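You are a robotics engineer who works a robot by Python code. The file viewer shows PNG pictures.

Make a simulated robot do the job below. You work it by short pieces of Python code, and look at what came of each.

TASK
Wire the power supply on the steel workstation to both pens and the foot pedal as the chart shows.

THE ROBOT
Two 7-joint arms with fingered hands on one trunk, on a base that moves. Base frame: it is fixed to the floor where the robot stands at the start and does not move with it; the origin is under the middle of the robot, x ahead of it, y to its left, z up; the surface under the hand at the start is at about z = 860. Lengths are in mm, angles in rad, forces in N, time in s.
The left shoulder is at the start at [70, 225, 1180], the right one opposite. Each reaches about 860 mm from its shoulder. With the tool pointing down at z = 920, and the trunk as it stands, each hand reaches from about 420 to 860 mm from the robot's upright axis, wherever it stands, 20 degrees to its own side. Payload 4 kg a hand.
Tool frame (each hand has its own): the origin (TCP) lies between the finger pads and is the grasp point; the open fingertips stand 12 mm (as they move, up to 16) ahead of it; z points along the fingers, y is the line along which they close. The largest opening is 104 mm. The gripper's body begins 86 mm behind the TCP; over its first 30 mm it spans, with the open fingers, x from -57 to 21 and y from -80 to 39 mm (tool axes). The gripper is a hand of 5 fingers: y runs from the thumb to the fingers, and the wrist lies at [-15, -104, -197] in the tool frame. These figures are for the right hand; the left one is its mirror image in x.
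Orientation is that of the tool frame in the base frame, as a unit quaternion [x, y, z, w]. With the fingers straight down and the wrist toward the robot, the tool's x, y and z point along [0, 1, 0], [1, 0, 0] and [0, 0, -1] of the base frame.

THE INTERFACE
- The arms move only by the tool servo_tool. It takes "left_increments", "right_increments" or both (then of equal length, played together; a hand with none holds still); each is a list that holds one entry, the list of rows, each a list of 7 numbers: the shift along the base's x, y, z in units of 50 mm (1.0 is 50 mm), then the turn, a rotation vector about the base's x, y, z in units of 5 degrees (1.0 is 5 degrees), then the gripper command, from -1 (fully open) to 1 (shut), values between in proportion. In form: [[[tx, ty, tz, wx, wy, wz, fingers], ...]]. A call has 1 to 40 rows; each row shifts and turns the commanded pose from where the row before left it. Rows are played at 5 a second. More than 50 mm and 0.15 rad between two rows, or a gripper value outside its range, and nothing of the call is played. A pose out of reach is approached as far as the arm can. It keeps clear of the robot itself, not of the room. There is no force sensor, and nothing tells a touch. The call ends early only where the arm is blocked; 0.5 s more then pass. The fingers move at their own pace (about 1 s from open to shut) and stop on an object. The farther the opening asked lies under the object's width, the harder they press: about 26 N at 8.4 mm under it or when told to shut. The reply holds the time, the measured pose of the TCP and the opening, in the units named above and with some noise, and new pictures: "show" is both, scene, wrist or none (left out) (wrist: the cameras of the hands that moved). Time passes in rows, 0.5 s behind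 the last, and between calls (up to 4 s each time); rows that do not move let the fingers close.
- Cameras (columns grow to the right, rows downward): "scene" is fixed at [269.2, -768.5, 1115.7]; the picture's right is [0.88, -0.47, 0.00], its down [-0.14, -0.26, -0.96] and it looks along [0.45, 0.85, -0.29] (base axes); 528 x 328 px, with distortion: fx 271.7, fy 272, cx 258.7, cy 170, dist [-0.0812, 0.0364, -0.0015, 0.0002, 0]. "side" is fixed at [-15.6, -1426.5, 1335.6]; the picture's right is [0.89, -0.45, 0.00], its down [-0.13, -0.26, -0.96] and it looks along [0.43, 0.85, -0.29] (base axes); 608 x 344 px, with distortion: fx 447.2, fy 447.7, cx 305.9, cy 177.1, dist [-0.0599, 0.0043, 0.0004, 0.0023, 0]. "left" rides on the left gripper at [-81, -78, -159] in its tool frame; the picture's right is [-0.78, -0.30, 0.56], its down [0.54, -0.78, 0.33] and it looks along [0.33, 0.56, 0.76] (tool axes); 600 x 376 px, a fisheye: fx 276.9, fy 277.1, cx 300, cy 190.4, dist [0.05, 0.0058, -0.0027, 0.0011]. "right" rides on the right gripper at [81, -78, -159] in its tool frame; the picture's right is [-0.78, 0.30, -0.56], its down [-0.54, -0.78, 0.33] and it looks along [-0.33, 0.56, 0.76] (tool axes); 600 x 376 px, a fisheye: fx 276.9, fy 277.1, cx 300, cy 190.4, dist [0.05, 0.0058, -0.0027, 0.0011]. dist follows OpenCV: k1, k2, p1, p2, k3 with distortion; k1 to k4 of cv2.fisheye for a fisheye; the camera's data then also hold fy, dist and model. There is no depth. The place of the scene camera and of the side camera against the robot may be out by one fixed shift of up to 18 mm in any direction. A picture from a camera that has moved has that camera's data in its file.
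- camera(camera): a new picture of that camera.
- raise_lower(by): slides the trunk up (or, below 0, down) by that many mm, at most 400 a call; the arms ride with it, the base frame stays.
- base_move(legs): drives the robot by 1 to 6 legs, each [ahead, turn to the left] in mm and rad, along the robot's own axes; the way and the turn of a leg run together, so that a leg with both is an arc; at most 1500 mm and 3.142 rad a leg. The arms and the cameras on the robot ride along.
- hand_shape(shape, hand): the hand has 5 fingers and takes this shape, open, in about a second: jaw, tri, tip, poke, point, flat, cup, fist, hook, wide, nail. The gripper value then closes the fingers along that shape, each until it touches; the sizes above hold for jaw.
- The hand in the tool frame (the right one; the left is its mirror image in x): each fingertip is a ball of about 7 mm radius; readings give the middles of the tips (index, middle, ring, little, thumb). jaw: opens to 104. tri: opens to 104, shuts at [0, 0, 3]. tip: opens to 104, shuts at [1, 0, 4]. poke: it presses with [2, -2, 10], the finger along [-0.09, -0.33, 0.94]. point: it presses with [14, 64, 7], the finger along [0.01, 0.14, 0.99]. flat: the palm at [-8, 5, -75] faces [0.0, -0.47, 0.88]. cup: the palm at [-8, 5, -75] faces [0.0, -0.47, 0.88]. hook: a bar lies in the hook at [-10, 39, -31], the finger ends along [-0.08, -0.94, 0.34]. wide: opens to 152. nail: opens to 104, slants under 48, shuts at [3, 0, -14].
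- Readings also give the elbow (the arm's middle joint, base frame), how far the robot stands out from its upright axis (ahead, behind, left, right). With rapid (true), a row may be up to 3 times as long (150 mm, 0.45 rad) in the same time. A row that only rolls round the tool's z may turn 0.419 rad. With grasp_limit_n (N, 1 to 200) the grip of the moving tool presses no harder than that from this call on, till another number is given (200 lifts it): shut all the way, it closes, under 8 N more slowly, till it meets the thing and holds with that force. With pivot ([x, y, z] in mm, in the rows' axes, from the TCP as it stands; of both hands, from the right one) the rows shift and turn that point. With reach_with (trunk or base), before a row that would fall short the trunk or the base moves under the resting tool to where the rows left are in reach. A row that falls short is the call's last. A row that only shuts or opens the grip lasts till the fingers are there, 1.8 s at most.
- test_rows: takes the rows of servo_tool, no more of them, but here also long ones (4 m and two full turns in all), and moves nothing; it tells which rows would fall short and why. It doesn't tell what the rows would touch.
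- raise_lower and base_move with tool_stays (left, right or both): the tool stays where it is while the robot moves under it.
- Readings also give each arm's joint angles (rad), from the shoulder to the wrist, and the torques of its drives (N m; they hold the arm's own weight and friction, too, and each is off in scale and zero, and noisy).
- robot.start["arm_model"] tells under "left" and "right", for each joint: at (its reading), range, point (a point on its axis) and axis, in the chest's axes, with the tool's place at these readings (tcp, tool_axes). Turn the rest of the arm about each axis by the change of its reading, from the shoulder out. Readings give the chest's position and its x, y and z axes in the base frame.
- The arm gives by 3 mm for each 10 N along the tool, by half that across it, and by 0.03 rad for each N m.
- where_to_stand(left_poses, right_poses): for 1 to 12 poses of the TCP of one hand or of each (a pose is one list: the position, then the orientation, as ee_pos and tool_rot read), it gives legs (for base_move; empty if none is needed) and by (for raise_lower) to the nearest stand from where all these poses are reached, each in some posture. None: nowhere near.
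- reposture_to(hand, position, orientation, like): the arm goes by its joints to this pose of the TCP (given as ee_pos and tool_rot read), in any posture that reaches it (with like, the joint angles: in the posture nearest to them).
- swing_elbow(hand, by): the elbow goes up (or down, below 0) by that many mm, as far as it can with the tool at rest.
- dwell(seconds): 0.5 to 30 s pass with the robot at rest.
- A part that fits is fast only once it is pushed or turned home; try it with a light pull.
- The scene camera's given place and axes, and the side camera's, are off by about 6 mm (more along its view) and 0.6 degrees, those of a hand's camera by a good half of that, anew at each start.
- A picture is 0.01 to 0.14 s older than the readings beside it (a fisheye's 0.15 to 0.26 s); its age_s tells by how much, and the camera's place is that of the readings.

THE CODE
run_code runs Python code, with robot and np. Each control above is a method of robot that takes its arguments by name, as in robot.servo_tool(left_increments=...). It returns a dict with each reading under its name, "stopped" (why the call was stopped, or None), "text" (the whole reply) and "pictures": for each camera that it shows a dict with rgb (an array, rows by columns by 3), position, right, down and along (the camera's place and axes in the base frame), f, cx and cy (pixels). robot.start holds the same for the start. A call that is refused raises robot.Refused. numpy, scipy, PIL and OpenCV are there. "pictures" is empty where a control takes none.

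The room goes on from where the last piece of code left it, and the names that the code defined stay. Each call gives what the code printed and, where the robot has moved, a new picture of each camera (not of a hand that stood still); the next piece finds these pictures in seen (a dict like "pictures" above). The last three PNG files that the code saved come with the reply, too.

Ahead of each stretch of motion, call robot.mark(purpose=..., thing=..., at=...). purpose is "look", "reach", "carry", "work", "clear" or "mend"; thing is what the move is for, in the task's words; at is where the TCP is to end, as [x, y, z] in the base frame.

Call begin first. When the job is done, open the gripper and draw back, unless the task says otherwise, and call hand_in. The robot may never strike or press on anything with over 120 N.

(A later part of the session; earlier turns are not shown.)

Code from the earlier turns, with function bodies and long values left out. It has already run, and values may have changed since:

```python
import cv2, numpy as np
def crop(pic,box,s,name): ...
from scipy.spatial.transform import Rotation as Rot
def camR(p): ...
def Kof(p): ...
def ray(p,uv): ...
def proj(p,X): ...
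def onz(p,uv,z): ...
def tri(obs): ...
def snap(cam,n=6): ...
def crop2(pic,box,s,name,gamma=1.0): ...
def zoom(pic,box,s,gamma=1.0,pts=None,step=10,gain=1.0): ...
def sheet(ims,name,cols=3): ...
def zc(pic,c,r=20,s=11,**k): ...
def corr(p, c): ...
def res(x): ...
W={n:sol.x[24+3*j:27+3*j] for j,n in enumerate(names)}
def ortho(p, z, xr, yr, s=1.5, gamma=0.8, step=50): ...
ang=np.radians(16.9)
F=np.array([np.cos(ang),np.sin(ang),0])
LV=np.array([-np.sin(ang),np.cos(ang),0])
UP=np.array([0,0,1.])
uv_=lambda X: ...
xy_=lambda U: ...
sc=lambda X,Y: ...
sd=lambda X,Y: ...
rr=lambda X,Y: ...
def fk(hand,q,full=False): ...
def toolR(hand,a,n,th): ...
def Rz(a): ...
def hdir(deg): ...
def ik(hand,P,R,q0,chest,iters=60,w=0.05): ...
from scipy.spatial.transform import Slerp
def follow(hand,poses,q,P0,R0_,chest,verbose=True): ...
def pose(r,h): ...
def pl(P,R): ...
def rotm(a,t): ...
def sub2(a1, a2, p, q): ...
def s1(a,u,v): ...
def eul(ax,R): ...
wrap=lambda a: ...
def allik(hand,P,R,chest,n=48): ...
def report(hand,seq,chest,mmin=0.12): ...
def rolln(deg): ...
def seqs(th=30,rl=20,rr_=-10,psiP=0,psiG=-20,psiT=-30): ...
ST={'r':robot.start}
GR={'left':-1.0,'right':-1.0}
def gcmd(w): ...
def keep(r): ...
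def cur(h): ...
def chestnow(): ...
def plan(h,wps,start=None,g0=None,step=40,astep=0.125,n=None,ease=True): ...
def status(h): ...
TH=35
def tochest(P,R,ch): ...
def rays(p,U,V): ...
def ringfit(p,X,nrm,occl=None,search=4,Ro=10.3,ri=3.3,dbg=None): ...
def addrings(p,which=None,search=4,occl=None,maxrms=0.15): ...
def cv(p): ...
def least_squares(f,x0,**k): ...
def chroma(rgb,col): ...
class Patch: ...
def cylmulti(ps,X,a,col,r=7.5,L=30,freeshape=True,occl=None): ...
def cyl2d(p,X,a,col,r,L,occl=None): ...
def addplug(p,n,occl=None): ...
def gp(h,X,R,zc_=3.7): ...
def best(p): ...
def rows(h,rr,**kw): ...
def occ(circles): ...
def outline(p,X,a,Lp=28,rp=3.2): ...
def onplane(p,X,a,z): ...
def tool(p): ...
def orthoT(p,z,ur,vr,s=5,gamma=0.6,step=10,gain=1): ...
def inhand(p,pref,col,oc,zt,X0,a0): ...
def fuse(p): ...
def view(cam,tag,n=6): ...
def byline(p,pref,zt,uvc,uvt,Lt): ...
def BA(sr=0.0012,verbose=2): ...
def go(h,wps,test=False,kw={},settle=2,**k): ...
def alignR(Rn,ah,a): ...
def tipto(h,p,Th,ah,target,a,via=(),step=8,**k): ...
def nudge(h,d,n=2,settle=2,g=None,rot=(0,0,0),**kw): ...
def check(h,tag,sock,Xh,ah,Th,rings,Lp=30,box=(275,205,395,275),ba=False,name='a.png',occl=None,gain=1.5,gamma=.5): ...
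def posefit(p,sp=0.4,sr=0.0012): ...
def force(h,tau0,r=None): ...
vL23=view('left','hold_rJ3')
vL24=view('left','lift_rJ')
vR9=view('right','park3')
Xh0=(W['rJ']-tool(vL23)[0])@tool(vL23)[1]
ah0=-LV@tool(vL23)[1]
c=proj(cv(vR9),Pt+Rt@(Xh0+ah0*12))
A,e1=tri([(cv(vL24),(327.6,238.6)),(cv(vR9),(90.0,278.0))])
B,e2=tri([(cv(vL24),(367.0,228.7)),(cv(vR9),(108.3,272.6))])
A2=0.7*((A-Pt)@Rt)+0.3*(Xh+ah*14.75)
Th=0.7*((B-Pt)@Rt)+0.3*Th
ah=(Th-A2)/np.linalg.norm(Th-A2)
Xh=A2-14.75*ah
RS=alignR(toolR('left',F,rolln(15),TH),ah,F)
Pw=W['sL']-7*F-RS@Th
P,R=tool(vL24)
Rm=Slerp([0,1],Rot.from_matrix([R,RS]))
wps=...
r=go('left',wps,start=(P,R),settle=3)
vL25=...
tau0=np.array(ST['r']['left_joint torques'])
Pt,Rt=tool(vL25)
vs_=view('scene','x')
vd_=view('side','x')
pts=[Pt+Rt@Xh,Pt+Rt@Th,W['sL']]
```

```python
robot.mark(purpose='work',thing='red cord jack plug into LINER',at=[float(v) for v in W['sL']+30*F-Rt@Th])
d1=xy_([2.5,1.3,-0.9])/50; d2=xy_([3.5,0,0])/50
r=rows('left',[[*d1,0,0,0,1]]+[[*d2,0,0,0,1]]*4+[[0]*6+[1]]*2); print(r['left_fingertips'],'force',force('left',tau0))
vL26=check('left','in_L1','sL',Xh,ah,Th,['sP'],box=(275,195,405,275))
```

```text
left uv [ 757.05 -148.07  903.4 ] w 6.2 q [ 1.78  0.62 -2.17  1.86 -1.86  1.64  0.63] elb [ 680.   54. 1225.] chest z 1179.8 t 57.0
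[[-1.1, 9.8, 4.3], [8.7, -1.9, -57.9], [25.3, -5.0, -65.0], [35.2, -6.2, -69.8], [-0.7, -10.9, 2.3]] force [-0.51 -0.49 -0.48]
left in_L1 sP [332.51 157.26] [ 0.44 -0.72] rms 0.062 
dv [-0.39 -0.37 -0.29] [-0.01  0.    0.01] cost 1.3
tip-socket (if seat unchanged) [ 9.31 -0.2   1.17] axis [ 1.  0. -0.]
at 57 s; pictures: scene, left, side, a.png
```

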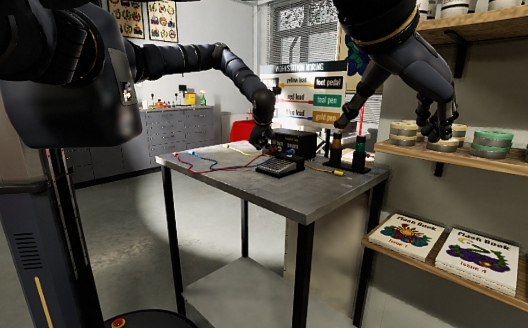

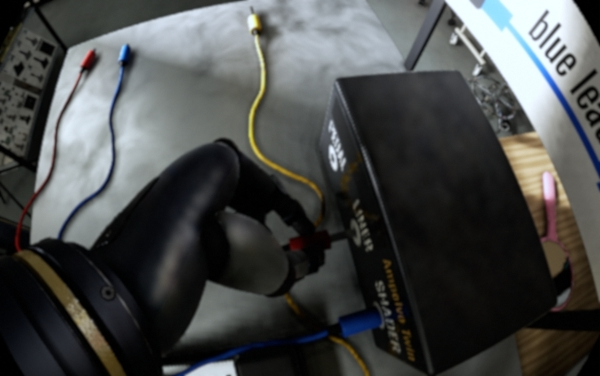

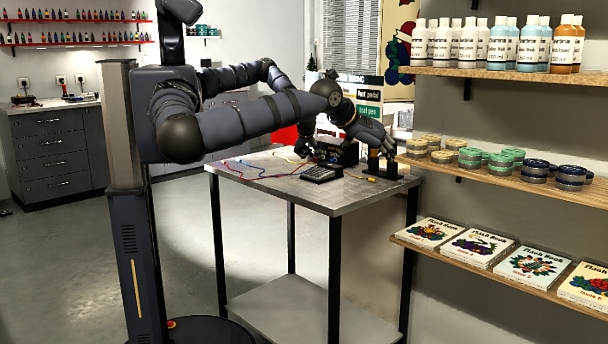

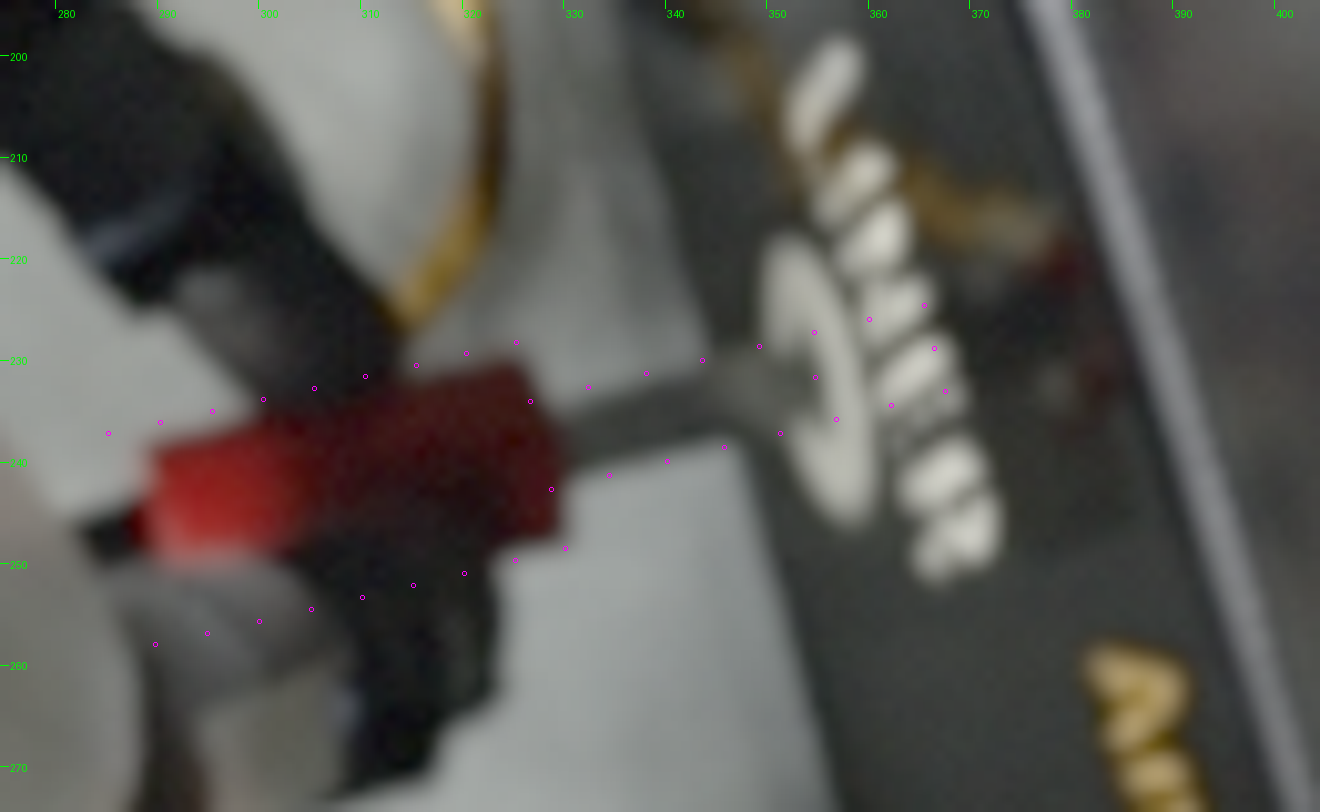

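```python
r=nudge('left',[18,0,-0.5],n=4); print(r['left_fingertips'],'force',force('left',tau0))
vL27=check('left','in_L2','sL',Xh,ah,Th,[],box=(270,205,370,285),gain=2,gamma=.45)
```

```text
left uv [ 769.24 -148.53  901.1 ] w 5.1 q [ 1.77  0.63 -2.17  1.82 -1.86  1.63  0.58] elb [ 678.   57. 1226.] chest z 1180.6 t 58.3
[[-1.2, 11.1, 3.9], [8.7, -1.9, -57.9], [25.3, -5.0, -65.0], [35.2, -6.2, -69.8], [0.3, -11.5, 3.2]] force [10.71 -0.63 -0.85]
left in_L2 sP [318.7  159.91] [1.19 0.09] rms 0.053 
left in_L2 sL [340.5  236.25] [1.37 0.72] rms 0.162 
left in_L2 sS [363.56 320.52] [1.89 0.85] rms 0.371 REJ
dv [-0.7   0.66 -0.5 ] [-0.02  0.    0.02] cost 5.5
tip-socket (if seat unchanged) [21.02  0.58 -0.4 ] axis [ 1.    0.   -0.01]
at 58 s; pictures: scene, left, side, a.png
```

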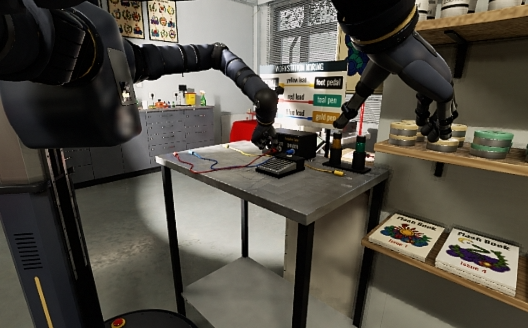

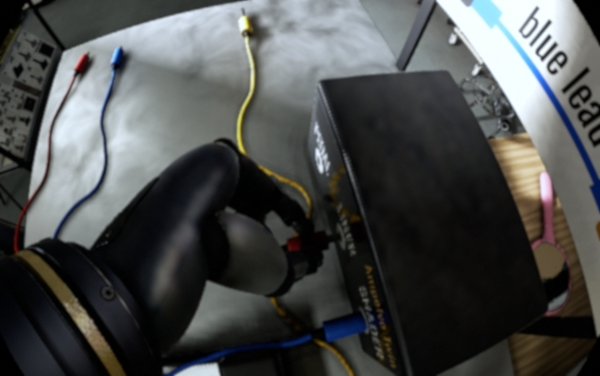

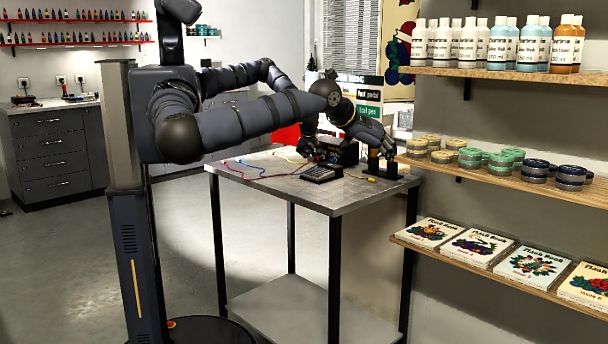

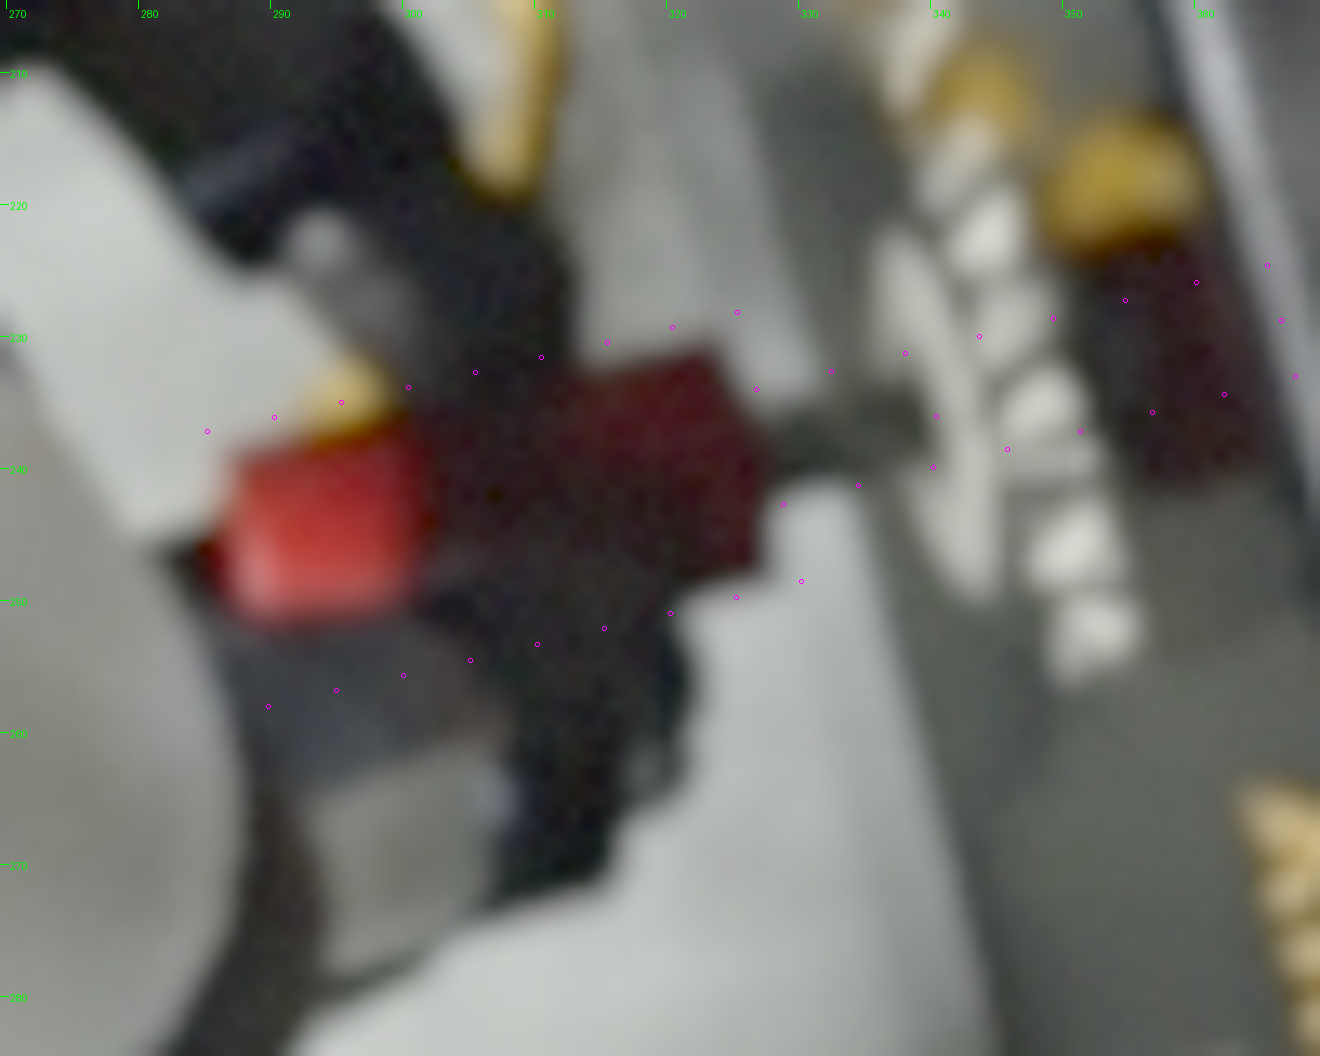

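```python
r=nudge('left',[15.5,-0.2,0],n=4); print(r['left_fingertips'],'force',force('left',tau0))
vL28=view('left','in_L3'); Pt,Rt=tool(vL28); print('tip-socket',uv_(Pt+Rt@Th-W['sL']))
zoom(vL28,(270,205,370,285),13,0.45,gain=2,pts=list(outline(cv(vL28),W['sL']-14.75*F,F,0))).save('a.png')
vs_=view('scene','x'); vd_=view('side','x'); pts=[W['sL']-29.5*F,W['sS']-29.5*F]
sheet([zoom(vs_,(260,130,300,165),16,0.6,pts=proj(cv(vs_),pts)),zoom(vd_,(302,135,342,170),16,0.6,pts=proj(cv(vd_),pts))],'b.png',2)
```

```text
left uv [ 781.16 -147.14  902.1 ] w 5.0 q [ 1.77  0.64 -2.17  1.78 -1.86  1.61  0.53] elb [ 677.   54. 1223.] chest z 1180.9 t 59.6
[[-1.2, 11.1, 3.9], [8.7, -1.9, -57.9], [25.3, -5.0, -65.0], [35.2, -6.2, -69.8], [0.3, -11.5, 3.2]] force [17.18 -0.86 -1.45]
tip-socket [33.42  0.41  0.79]
at 60 s; pictures: scene, left, side, a.png, b.png
```

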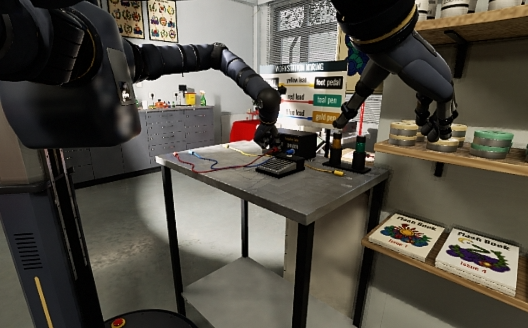

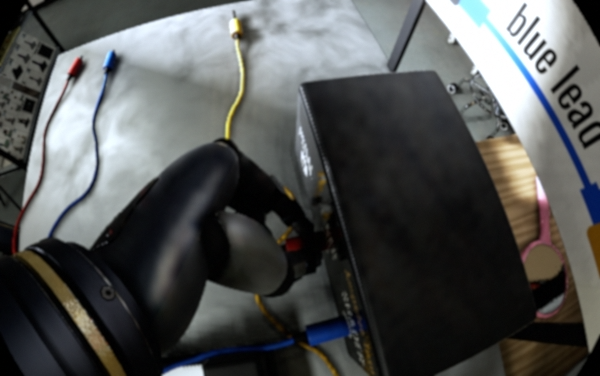

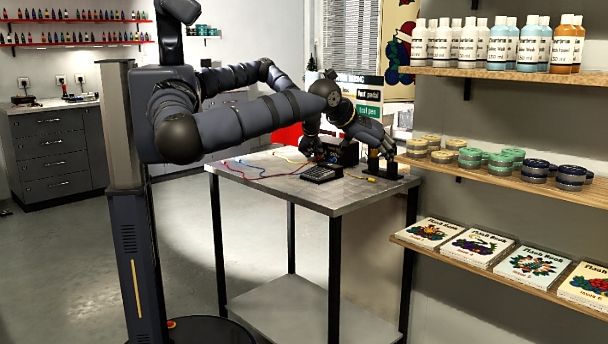

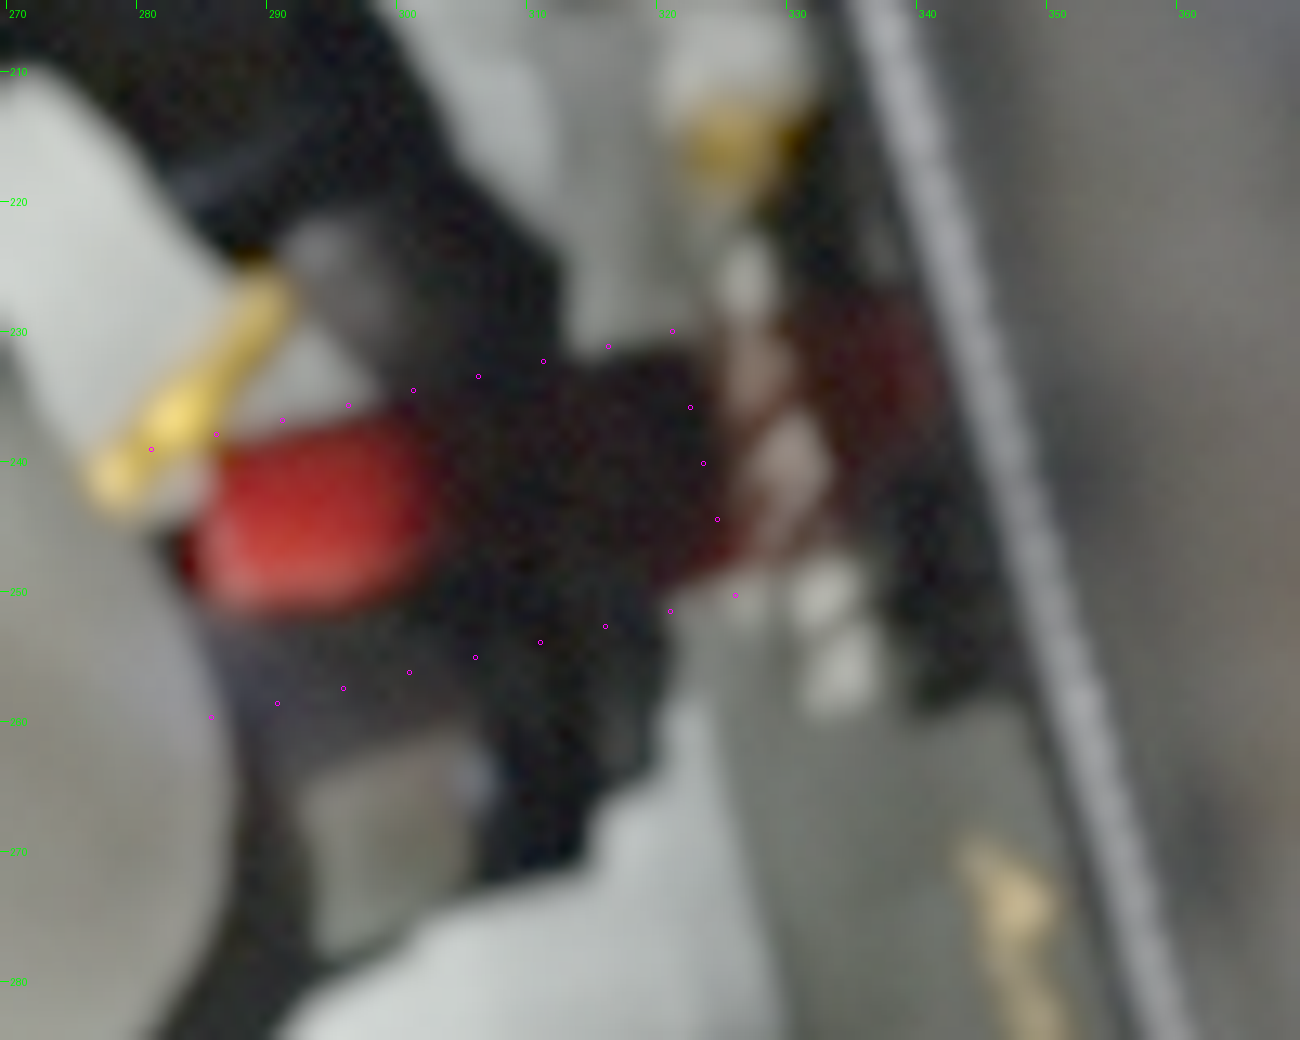

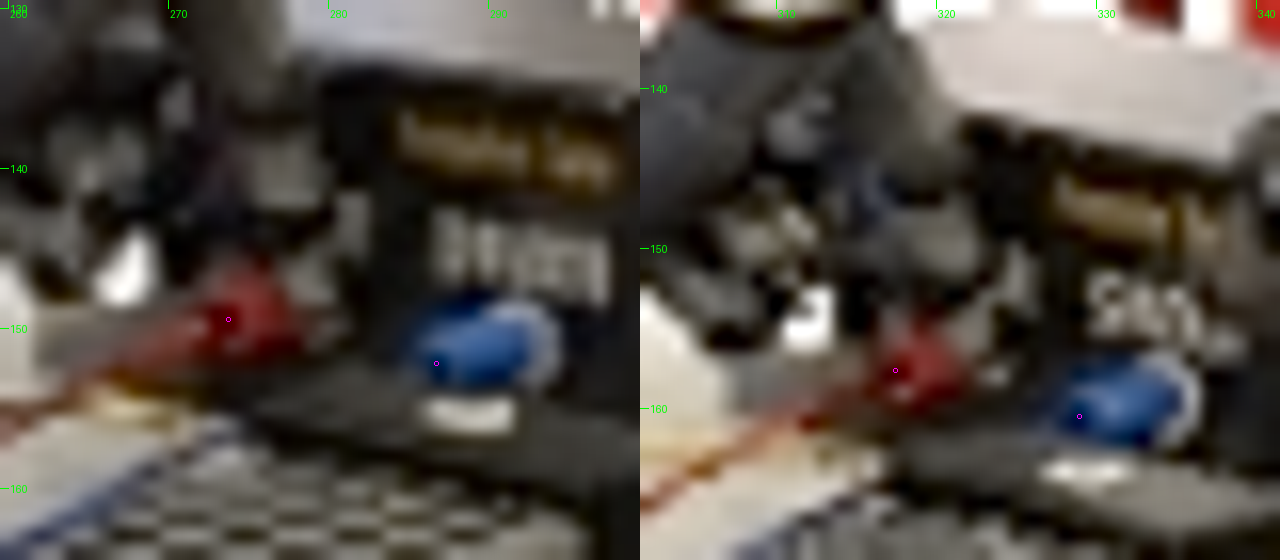

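```python
r=nudge('left',[-15,0,0],n=3); print(r['left_fingertips'],'force',force('left',tau0))
vL29=view('left','pull_L'); Pt,Rt=tool(vL29); print('tip-socket',uv_(Pt+Rt@Th-W['sL']))
zoom(vL29,(270,205,370,285),13,0.45,gain=2,pts=list(outline(cv(vL29),W['sL']-14.75*F,F,0))).save('a.png')
vs_=view('scene','x'); zoom(vs_,(150,125,370,215),6,0.8).save('b.png')
```

```text
left uv [ 776.47 -147.8   900.8 ] w 4.7 q [ 1.77  0.63 -2.17  1.81 -1.87  1.62  0.57] elb [ 677.   54. 1223.] chest z 1179.5 t 60.7
[[-1.5, 10.3, 4.5], [8.7, -1.9, -57.9], [25.3, -5.0, -65.0], [35.2, -6.2, -69.8], [-2.3, -11.8, 2.7]] force [-2.32 -0.7  -2.69]
tip-socket [29.52  0.6  -0.04]
at 61 s; pictures: scene, right, left, side, a.png, b.png
```

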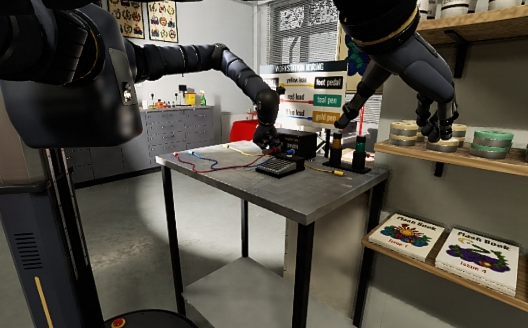

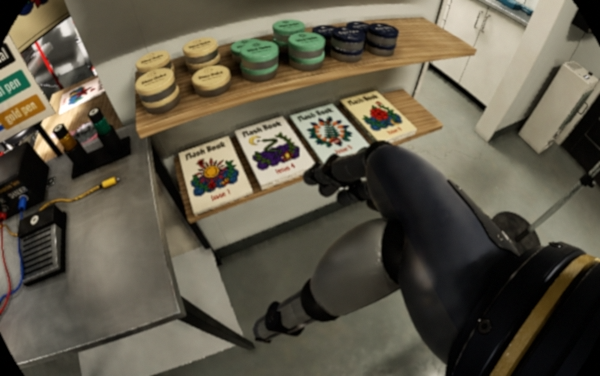

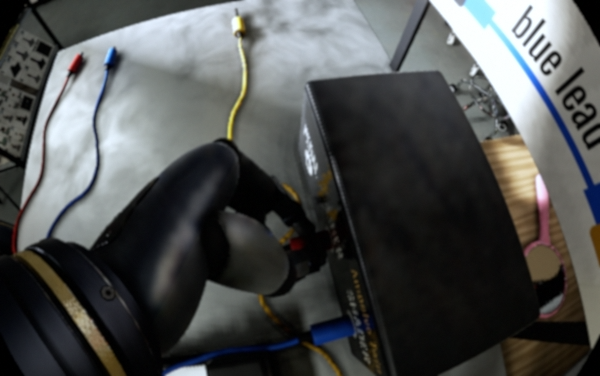

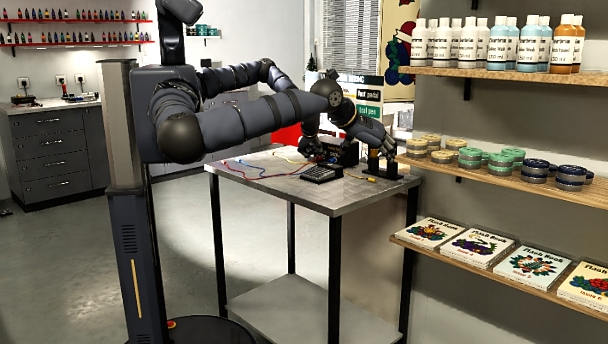

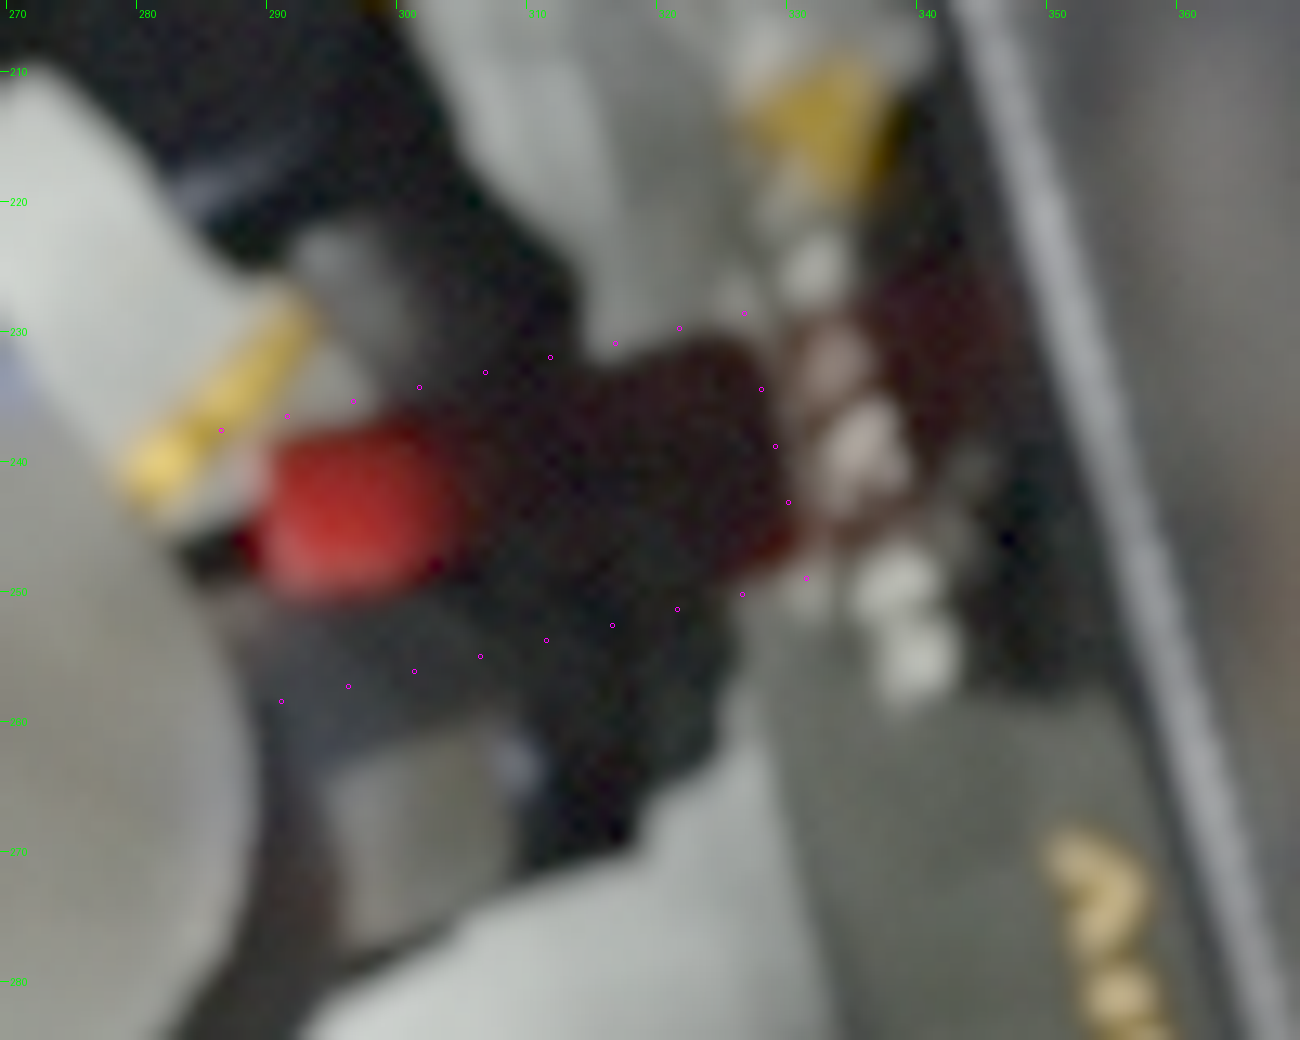

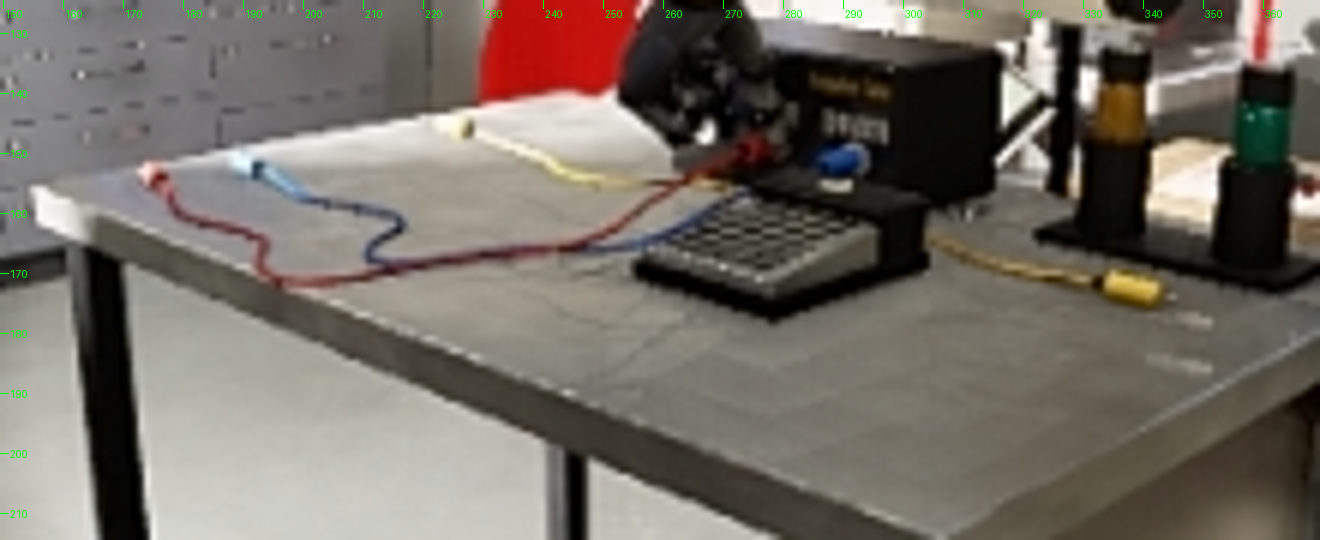

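```python
ch=chestnow(); print(uv_(ch[:3]),np.degrees(ch[3]-ang))
seq=[('yR',W['yR'],toolR('left',-LV,-UP,TH))]+[(f'p{psi}',W['ped']+20*UP,toolR('left',-UP,hdir(psi),TH)) for psi in (-45,-20,0,20,40,60,75,90,105)]
report('left',seq,ch)
Rg=toolR('left',-LV,-UP,TH); P,R=cur('left')
for psi in (0,30,60,90):
    Rp=toolR('left',-UP,hdir(psi),TH)
    rr=plan('left',[(P+xy_([-40,0,70]),None,0),(W['yR']+[0,0,100],Rg,0),(W['yR']+[0,0,4],Rg,0),(W['yR']+[0,0,90],Rg,0),(W['ped']+[0,0,70],Rp,0),(W['ped']+[0,0,15],Rp,0)],step=75,astep=0.25,ease=False)
    print(psi,len(rr),robot.test_rows(left_increments=[rr])['text'][:400])
```

```text
[ 164.96  -79.69 1179.5 ] -35.025127401717
l yR    | -1 m0.87 [ 1.2  0.5 -1.5  1.5  0.4 -1.   2.1] z978-1230 | +1 m0.33 [ 1.6  0.4 -2.2  1.5 -2.5  0.8 -0.5] z1069-1230
l p-45  | -1 m0.51 [ 0.4  0.9 -0.5  2.   1.3 -0.8 -1.5] z982-1297 | +1 m0.51 [ 0.4  0.9 -0.5  2.  -1.9  0.8  1.6] z982-1297
l p-20  | -1 m0.34 [ 0.5  0.8 -0.7  2.2  0.4 -0.9 -0.6] z982-1234 | +1 m0.13 [ 0.5  0.8 -0.7  2.2 -2.7  0.9  2.6] z982-982
l p0    | -1 m0.33 [ 0.7  0.7 -1.   2.2  0.  -1.2 -0.1] z984-1236
l p20   | -1 m0.44 [ 1.6  0.5 -2.   2.1  0.3 -1.6  0.8] z986-1260 | +1 m0.18 [ 1.9  0.4 -2.4  2.1 -2.7  1.4 -2. ] z1234-1260
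l p40   | -1 m0.30 [ 1.7  0.3 -2.2  1.9  0.7 -1.7  1.2] z1135-1271 | +1 m0.30 [ 1.7  0.3 -2.2  1.9 -2.4  1.7 -2. ] z1135-1271
l p60   | -1 m0.26 [ 1.8  0.1 -2.3  1.6  1.1 -1.7  1.3] z1201-1267 | +1 m0.26 [ 1.8  0.1 -2.3  1.6 -2.   1.7 -1.8] z1201-1267
l p75   | -1 m0.22 [ 1.8 -0.  -2.3  1.4  1.3 -1.8  1.4] z1223-1241 | +1 m0.22 [ 1.8 -0.  -2.3  1.4 -1.8  1.8 -1.8] z1223-1241
l p90   | -1 m0.16 [ 1.8 -0.1 -2.4  1.1  1.5 -1.8  1.4] z1225-1225 | +1 m0.16 [ 1.8 -0.1 -2.4  1.1 -1.6  1.8 -1.8] z1225-1225
l p105  | -1 m0.08 [ 1.7 -0.2 -2.5  0.8  1.7 -1.9  1.3] | +1 m0.08 [ 1.7 -0.2 -2.5  0.8 -1.5  1.9 -1.8]
0 20 left hand would fall short: row 20 (row 20: joint 3, 5 at its end (1 is at the shoulder); short by 56.0 mm and 0.07 rad; another posture of the arm reaches the last pose; with reach_with the robot looks for a place from which the rows are in reach)
left fingertips at the last pose, as now bent (base frame): [[762.0, -56.0, 917.0], [715.0, -58.0, 960.0], [718.0, -55.0, 978.0], [719.0, -52.0, 989.0]
30 19 every row is in reach
left fingertips at the last pose, as now bent (base frame): [[765.0, -53.0, 917.0], [726.0, -77.0, 961.0], [726.0, -74.0, 978.0], [726.0, -71.0, 990.0], [748.0, -39.0, 917.0]]
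60 18 every row is in reach
left fingertips at the last pose, as now bent (base frame): [[767.0, -47.0, 917.0], [745.0, -88.0, 961.0], [744.0, -85.0, 978.0], [742.0, -82.0, 990.0], [745.0, -44.0, 917.0]]
90 18 every row is in reach
left fingertips at the last pose, as now bent (base frame): [[765.0, -41.0, 917.0], [767.0, -88.0, 961.0], [764.0, -85.0, 978.0], [761.0, -84.0, 990.0], [745.0, -49.0, 917.0]]
at 61 s; pictures: scene, side
```

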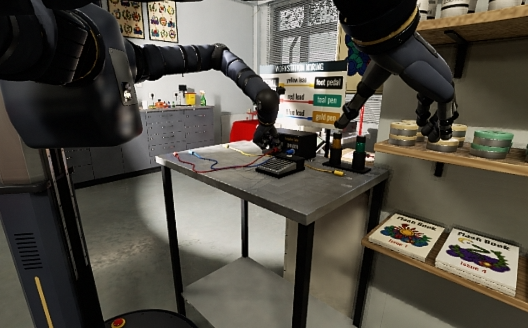

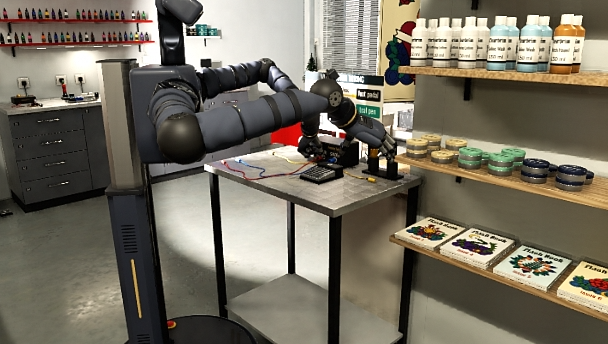

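```python
robot.mark(purpose='clear',thing='red cord jack plug in LINER',at=[float(v) for v in P+xy_([-45,-12,62])])
g=gcmd(30)
r=rows('left',[[*(F*1.5/50),0,0,0,g],[0]*6+[g]])
def grasp_pose(h,X,a):
    R=toolR(h,a,-UP,TH); t=X-R@np.array([0,-1.5,3.7]); t[2]=872.3; return t,R
tg,Rg=grasp_pose('left',W['yR'],-LV); print(uv_(tg))
robot.mark(purpose='reach',thing='yellow cord short plug',at=[float(v) for v in tg])
P,R=cur('left'); Rm=Slerp([0,1],Rot.from_matrix([R,Rg]))
r=go('left',[(P+xy_([-10,0,28]),None,None,18),(P+xy_([-35,-20,66]),Rm(.1).as_matrix(),None,30),(xy_([738,-350,975]),Rm(.8).as_matrix(),None),(tg+xy_([-4,5,65]),Rg,None),(tg+[0,0,25],Rg,None,20)])
vL30=view('left','pre_yR'); addrings(vL30,['sP','gold','teal','ped']); posefit(vL30)
zoom(vL30,(220,160,400,320),7,0.8,pts=outline(cv(vL30),W['yR'],-LV,9,1.7)).save('a.png')
```

```text
left uv [ 776.56 -147.83  899.1 ] w 21.3 q [ 1.77  0.64 -2.17  1.81 -1.87  1.62  0.57] elb [ 678.   56. 1225.] chest z 1179.4 t 61.6
[ 764.46 -417.66  872.3 ]
left uv [ 764.83 -417.26  900.3 ] w 32.0 q [ 1.71  0.38 -2.19  1.53 -2.46  0.82 -0.57] elb [ 667.  -26. 1211.] chest z 1182.5 t 66.2
  miss [0.37 0.4  3.  ] [0.08 0.23 0.08]
left pre_yR gold [171.36  97.6 ] [0.99 0.82] rms 0.114 
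left pre_yR teal [291.27  70.23] [0.85 0.86] rms 0.170 REJ
left pre_yR ped [106.27 363.66] [1.95 0.72] rms 0.579 REJ
dv [0.26 0.45 0.61] [ 0.01 -0.02  0.01] cost 2.2
at 66 s; pictures: scene, left, side, a.png
```

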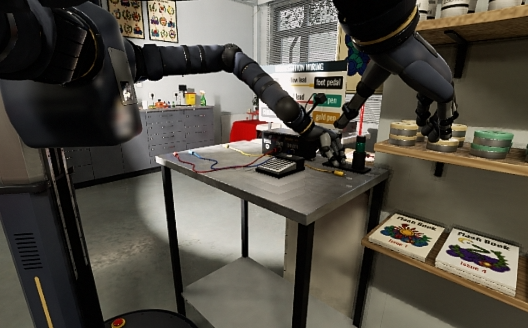

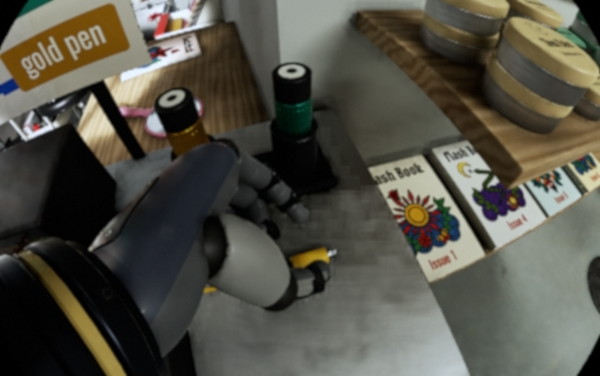

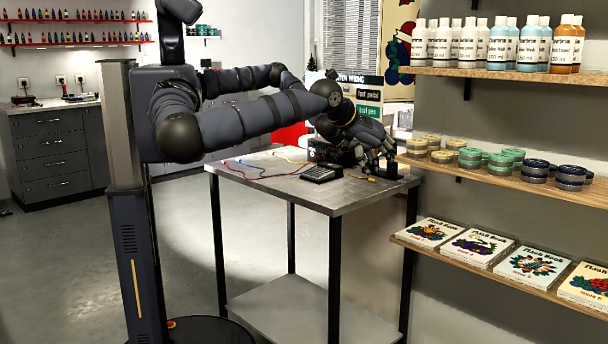

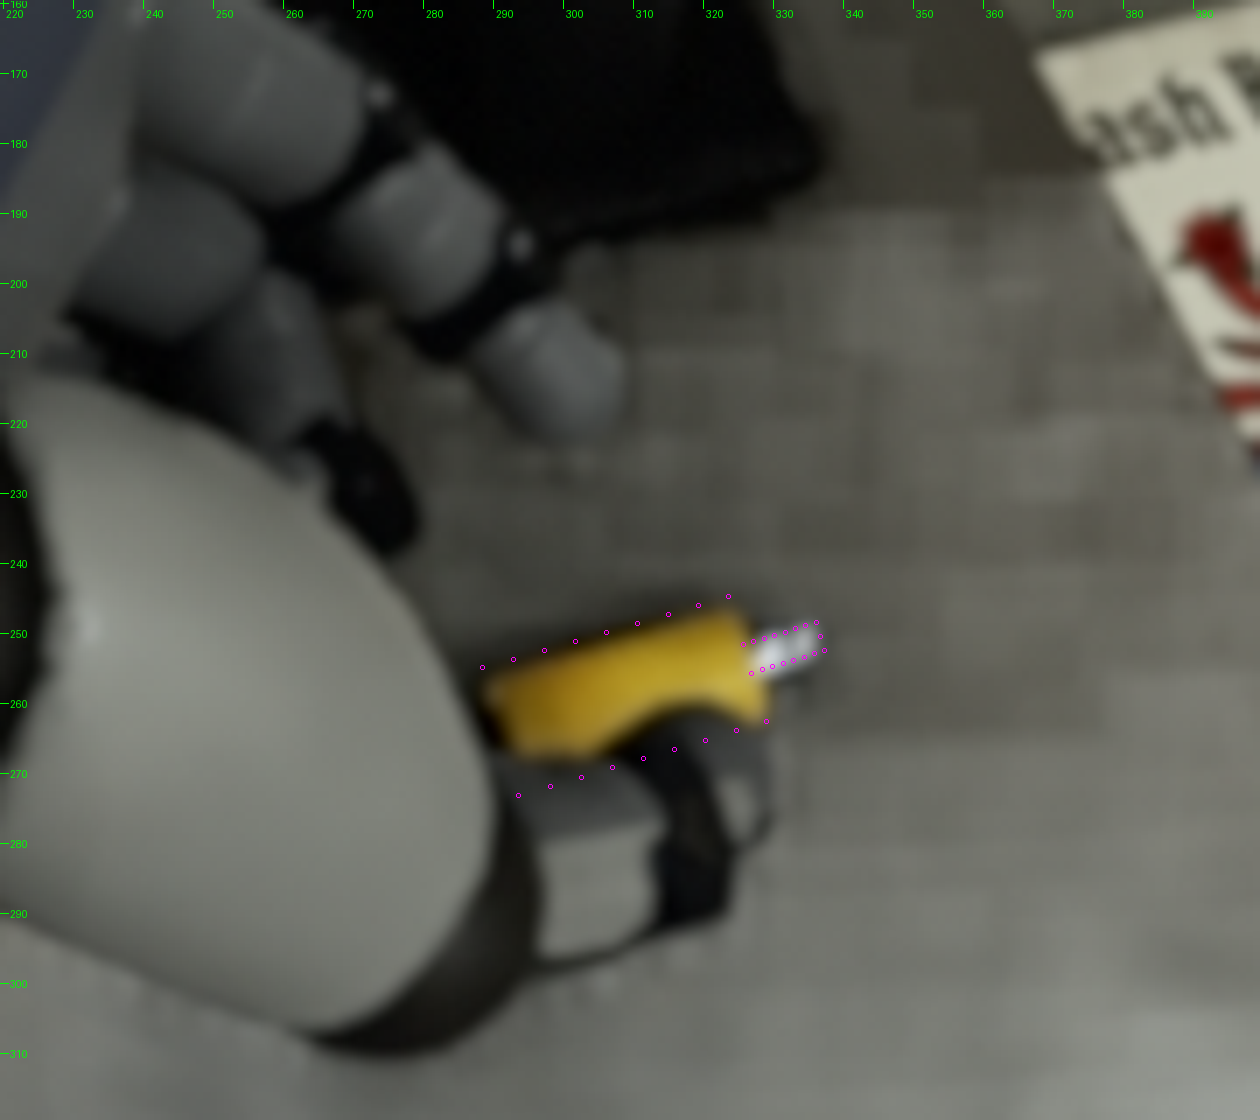

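```python
tau0=np.array(ST['r']['left_joint torques'])
tg[2]=871.7
r=go('left',[(tg,Rg,gcmd(27))],start=tool(vL30),step=12,settle=1)
print(r['left_fingertips'],force('left',tau0))
vL31=view('left','at_yR'); addrings(vL31,['gold','teal']); addplug(vL31,'yR'); posefit(vL31)
Pt,Rt=tool(vL31); print(uv_(Pt),(W['yR']-Pt)@Rt)
sheet([zoom(vL31,(270,200,360,290),7,0.6,gain=1.3,pts=outline(cv(vL31),W['yR'],-LV,9,2.2)),zc(vL30,(172,98),r=26,s=12),zc(vL30,(291,71),r=26,s=12)],'a.png',2)
```

```text
left uv [ 764.18 -419.05  872.4 ] w 25.6 q [ 1.64  0.37 -2.18  1.49 -2.54  0.81 -0.53] elb [ 668.  -32. 1190.] chest z 1182.5 t 67.7
  miss [-0.28 -1.39  0.7 ] [-0.27  0.1   0.05]
[[0.3, 20.6, 4.1], [9.4, -3.6, -47.2], [25.2, -6.9, -55.8], [37.0, -8.1, -62.3], [-1.2, -21.1, 2.8]] [-1.71  3.47 -0.78]
left at_yR gold [155.62  62.71] [0.23 1.32] rms 0.502 REJ
left at_yR teal [287.89  34.67] [0.24 1.53] rms 0.220 REJ
left at_yR yR [307.51 246.64] [0.63 1.25] 0.083 [ 0.01 -1.   -0.  ]
dv [0.85 0.17 0.32] [ 0. -0.  0.] cost 2.8
[ 765.47 -418.59  872.33] [ 1.08 -2.51  3.59]
at 68 s; pictures: scene, left, side, a.png
```

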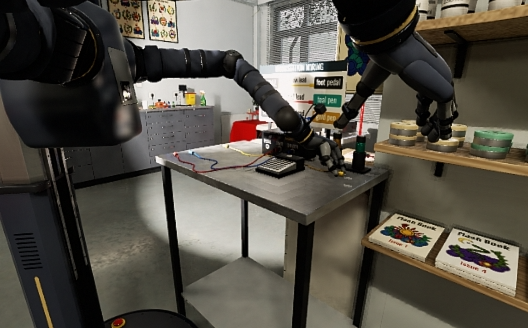

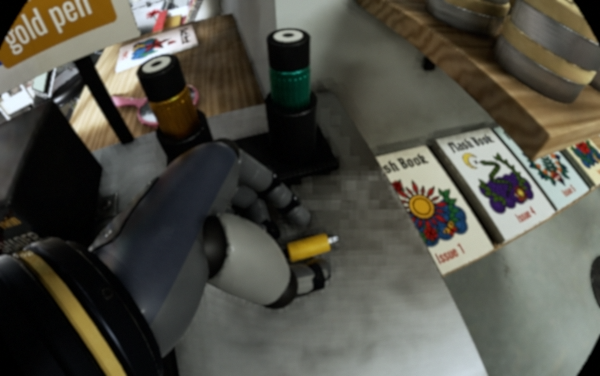

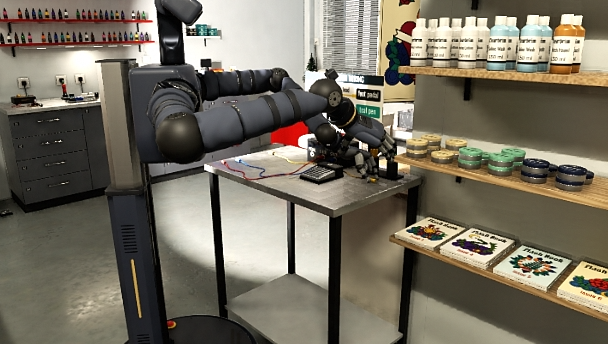

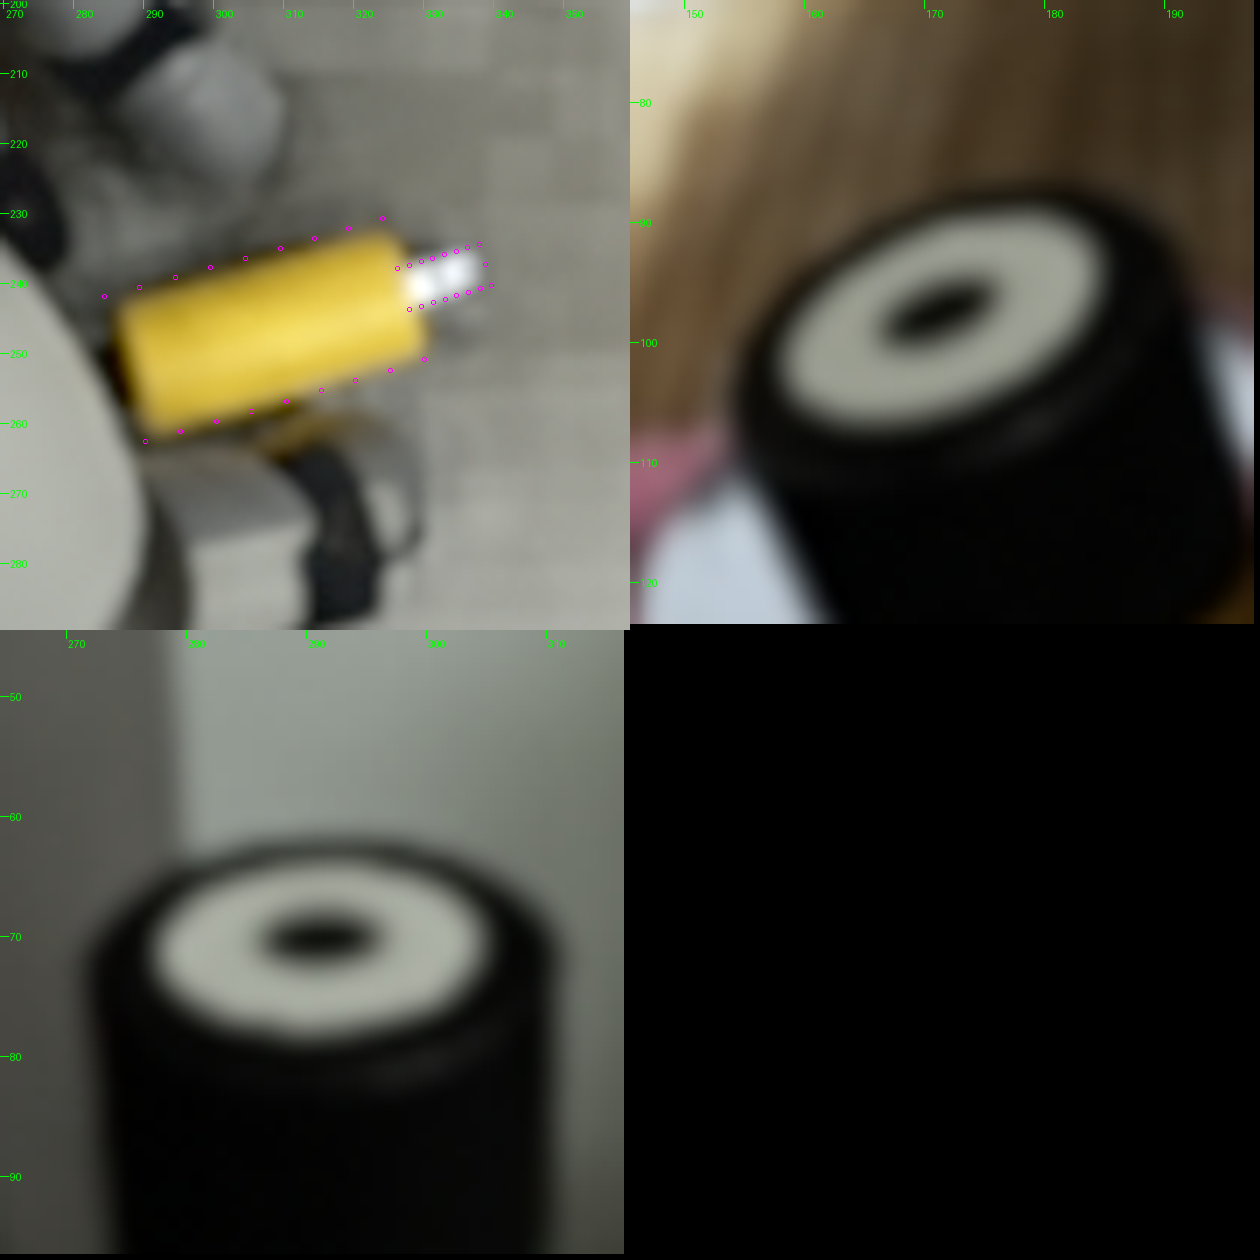

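```python
d=xy_([-1.3,0,0])/50
r=rows('left',[[*d,0,0,0,GR['left']],[0]*6+[1],[0]*6+[1]],grasp_limit_n=7); print(r['left_fingertips'],force('left',tau0))
vL32=view('left','hold_yR')
Pt,Rt=tool(vL32); print(uv_(Pt),(W['yR']-Pt)@Rt)
zoom(vL32,(270,205,360,280),14,0.6,gain=1.3,pts=outline(cv(vL32),W['yR'],-LV,9,2.2)).save('a.png')
```

```text
left uv [ 764.22 -419.27  873.8 ] w 1.7 q [ 1.64  0.37 -2.18  1.49 -2.54  0.81 -0.53] elb [ 668.  -32. 1190.] chest z 1182.5 t 68.9
[[-1.1, 9.8, 5.2], [9.4, -3.6, -47.2], [25.2, -6.9, -55.8], [37.0, -8.1, -62.3], [-1.4, -12.5, 4.3]] [ 0.16  0.23 -2.58]
[ 763.5  -419.09  873.64] [ 2.25 -0.53  4.38]
at 69 s; pictures: scene, left, side, a.png
```

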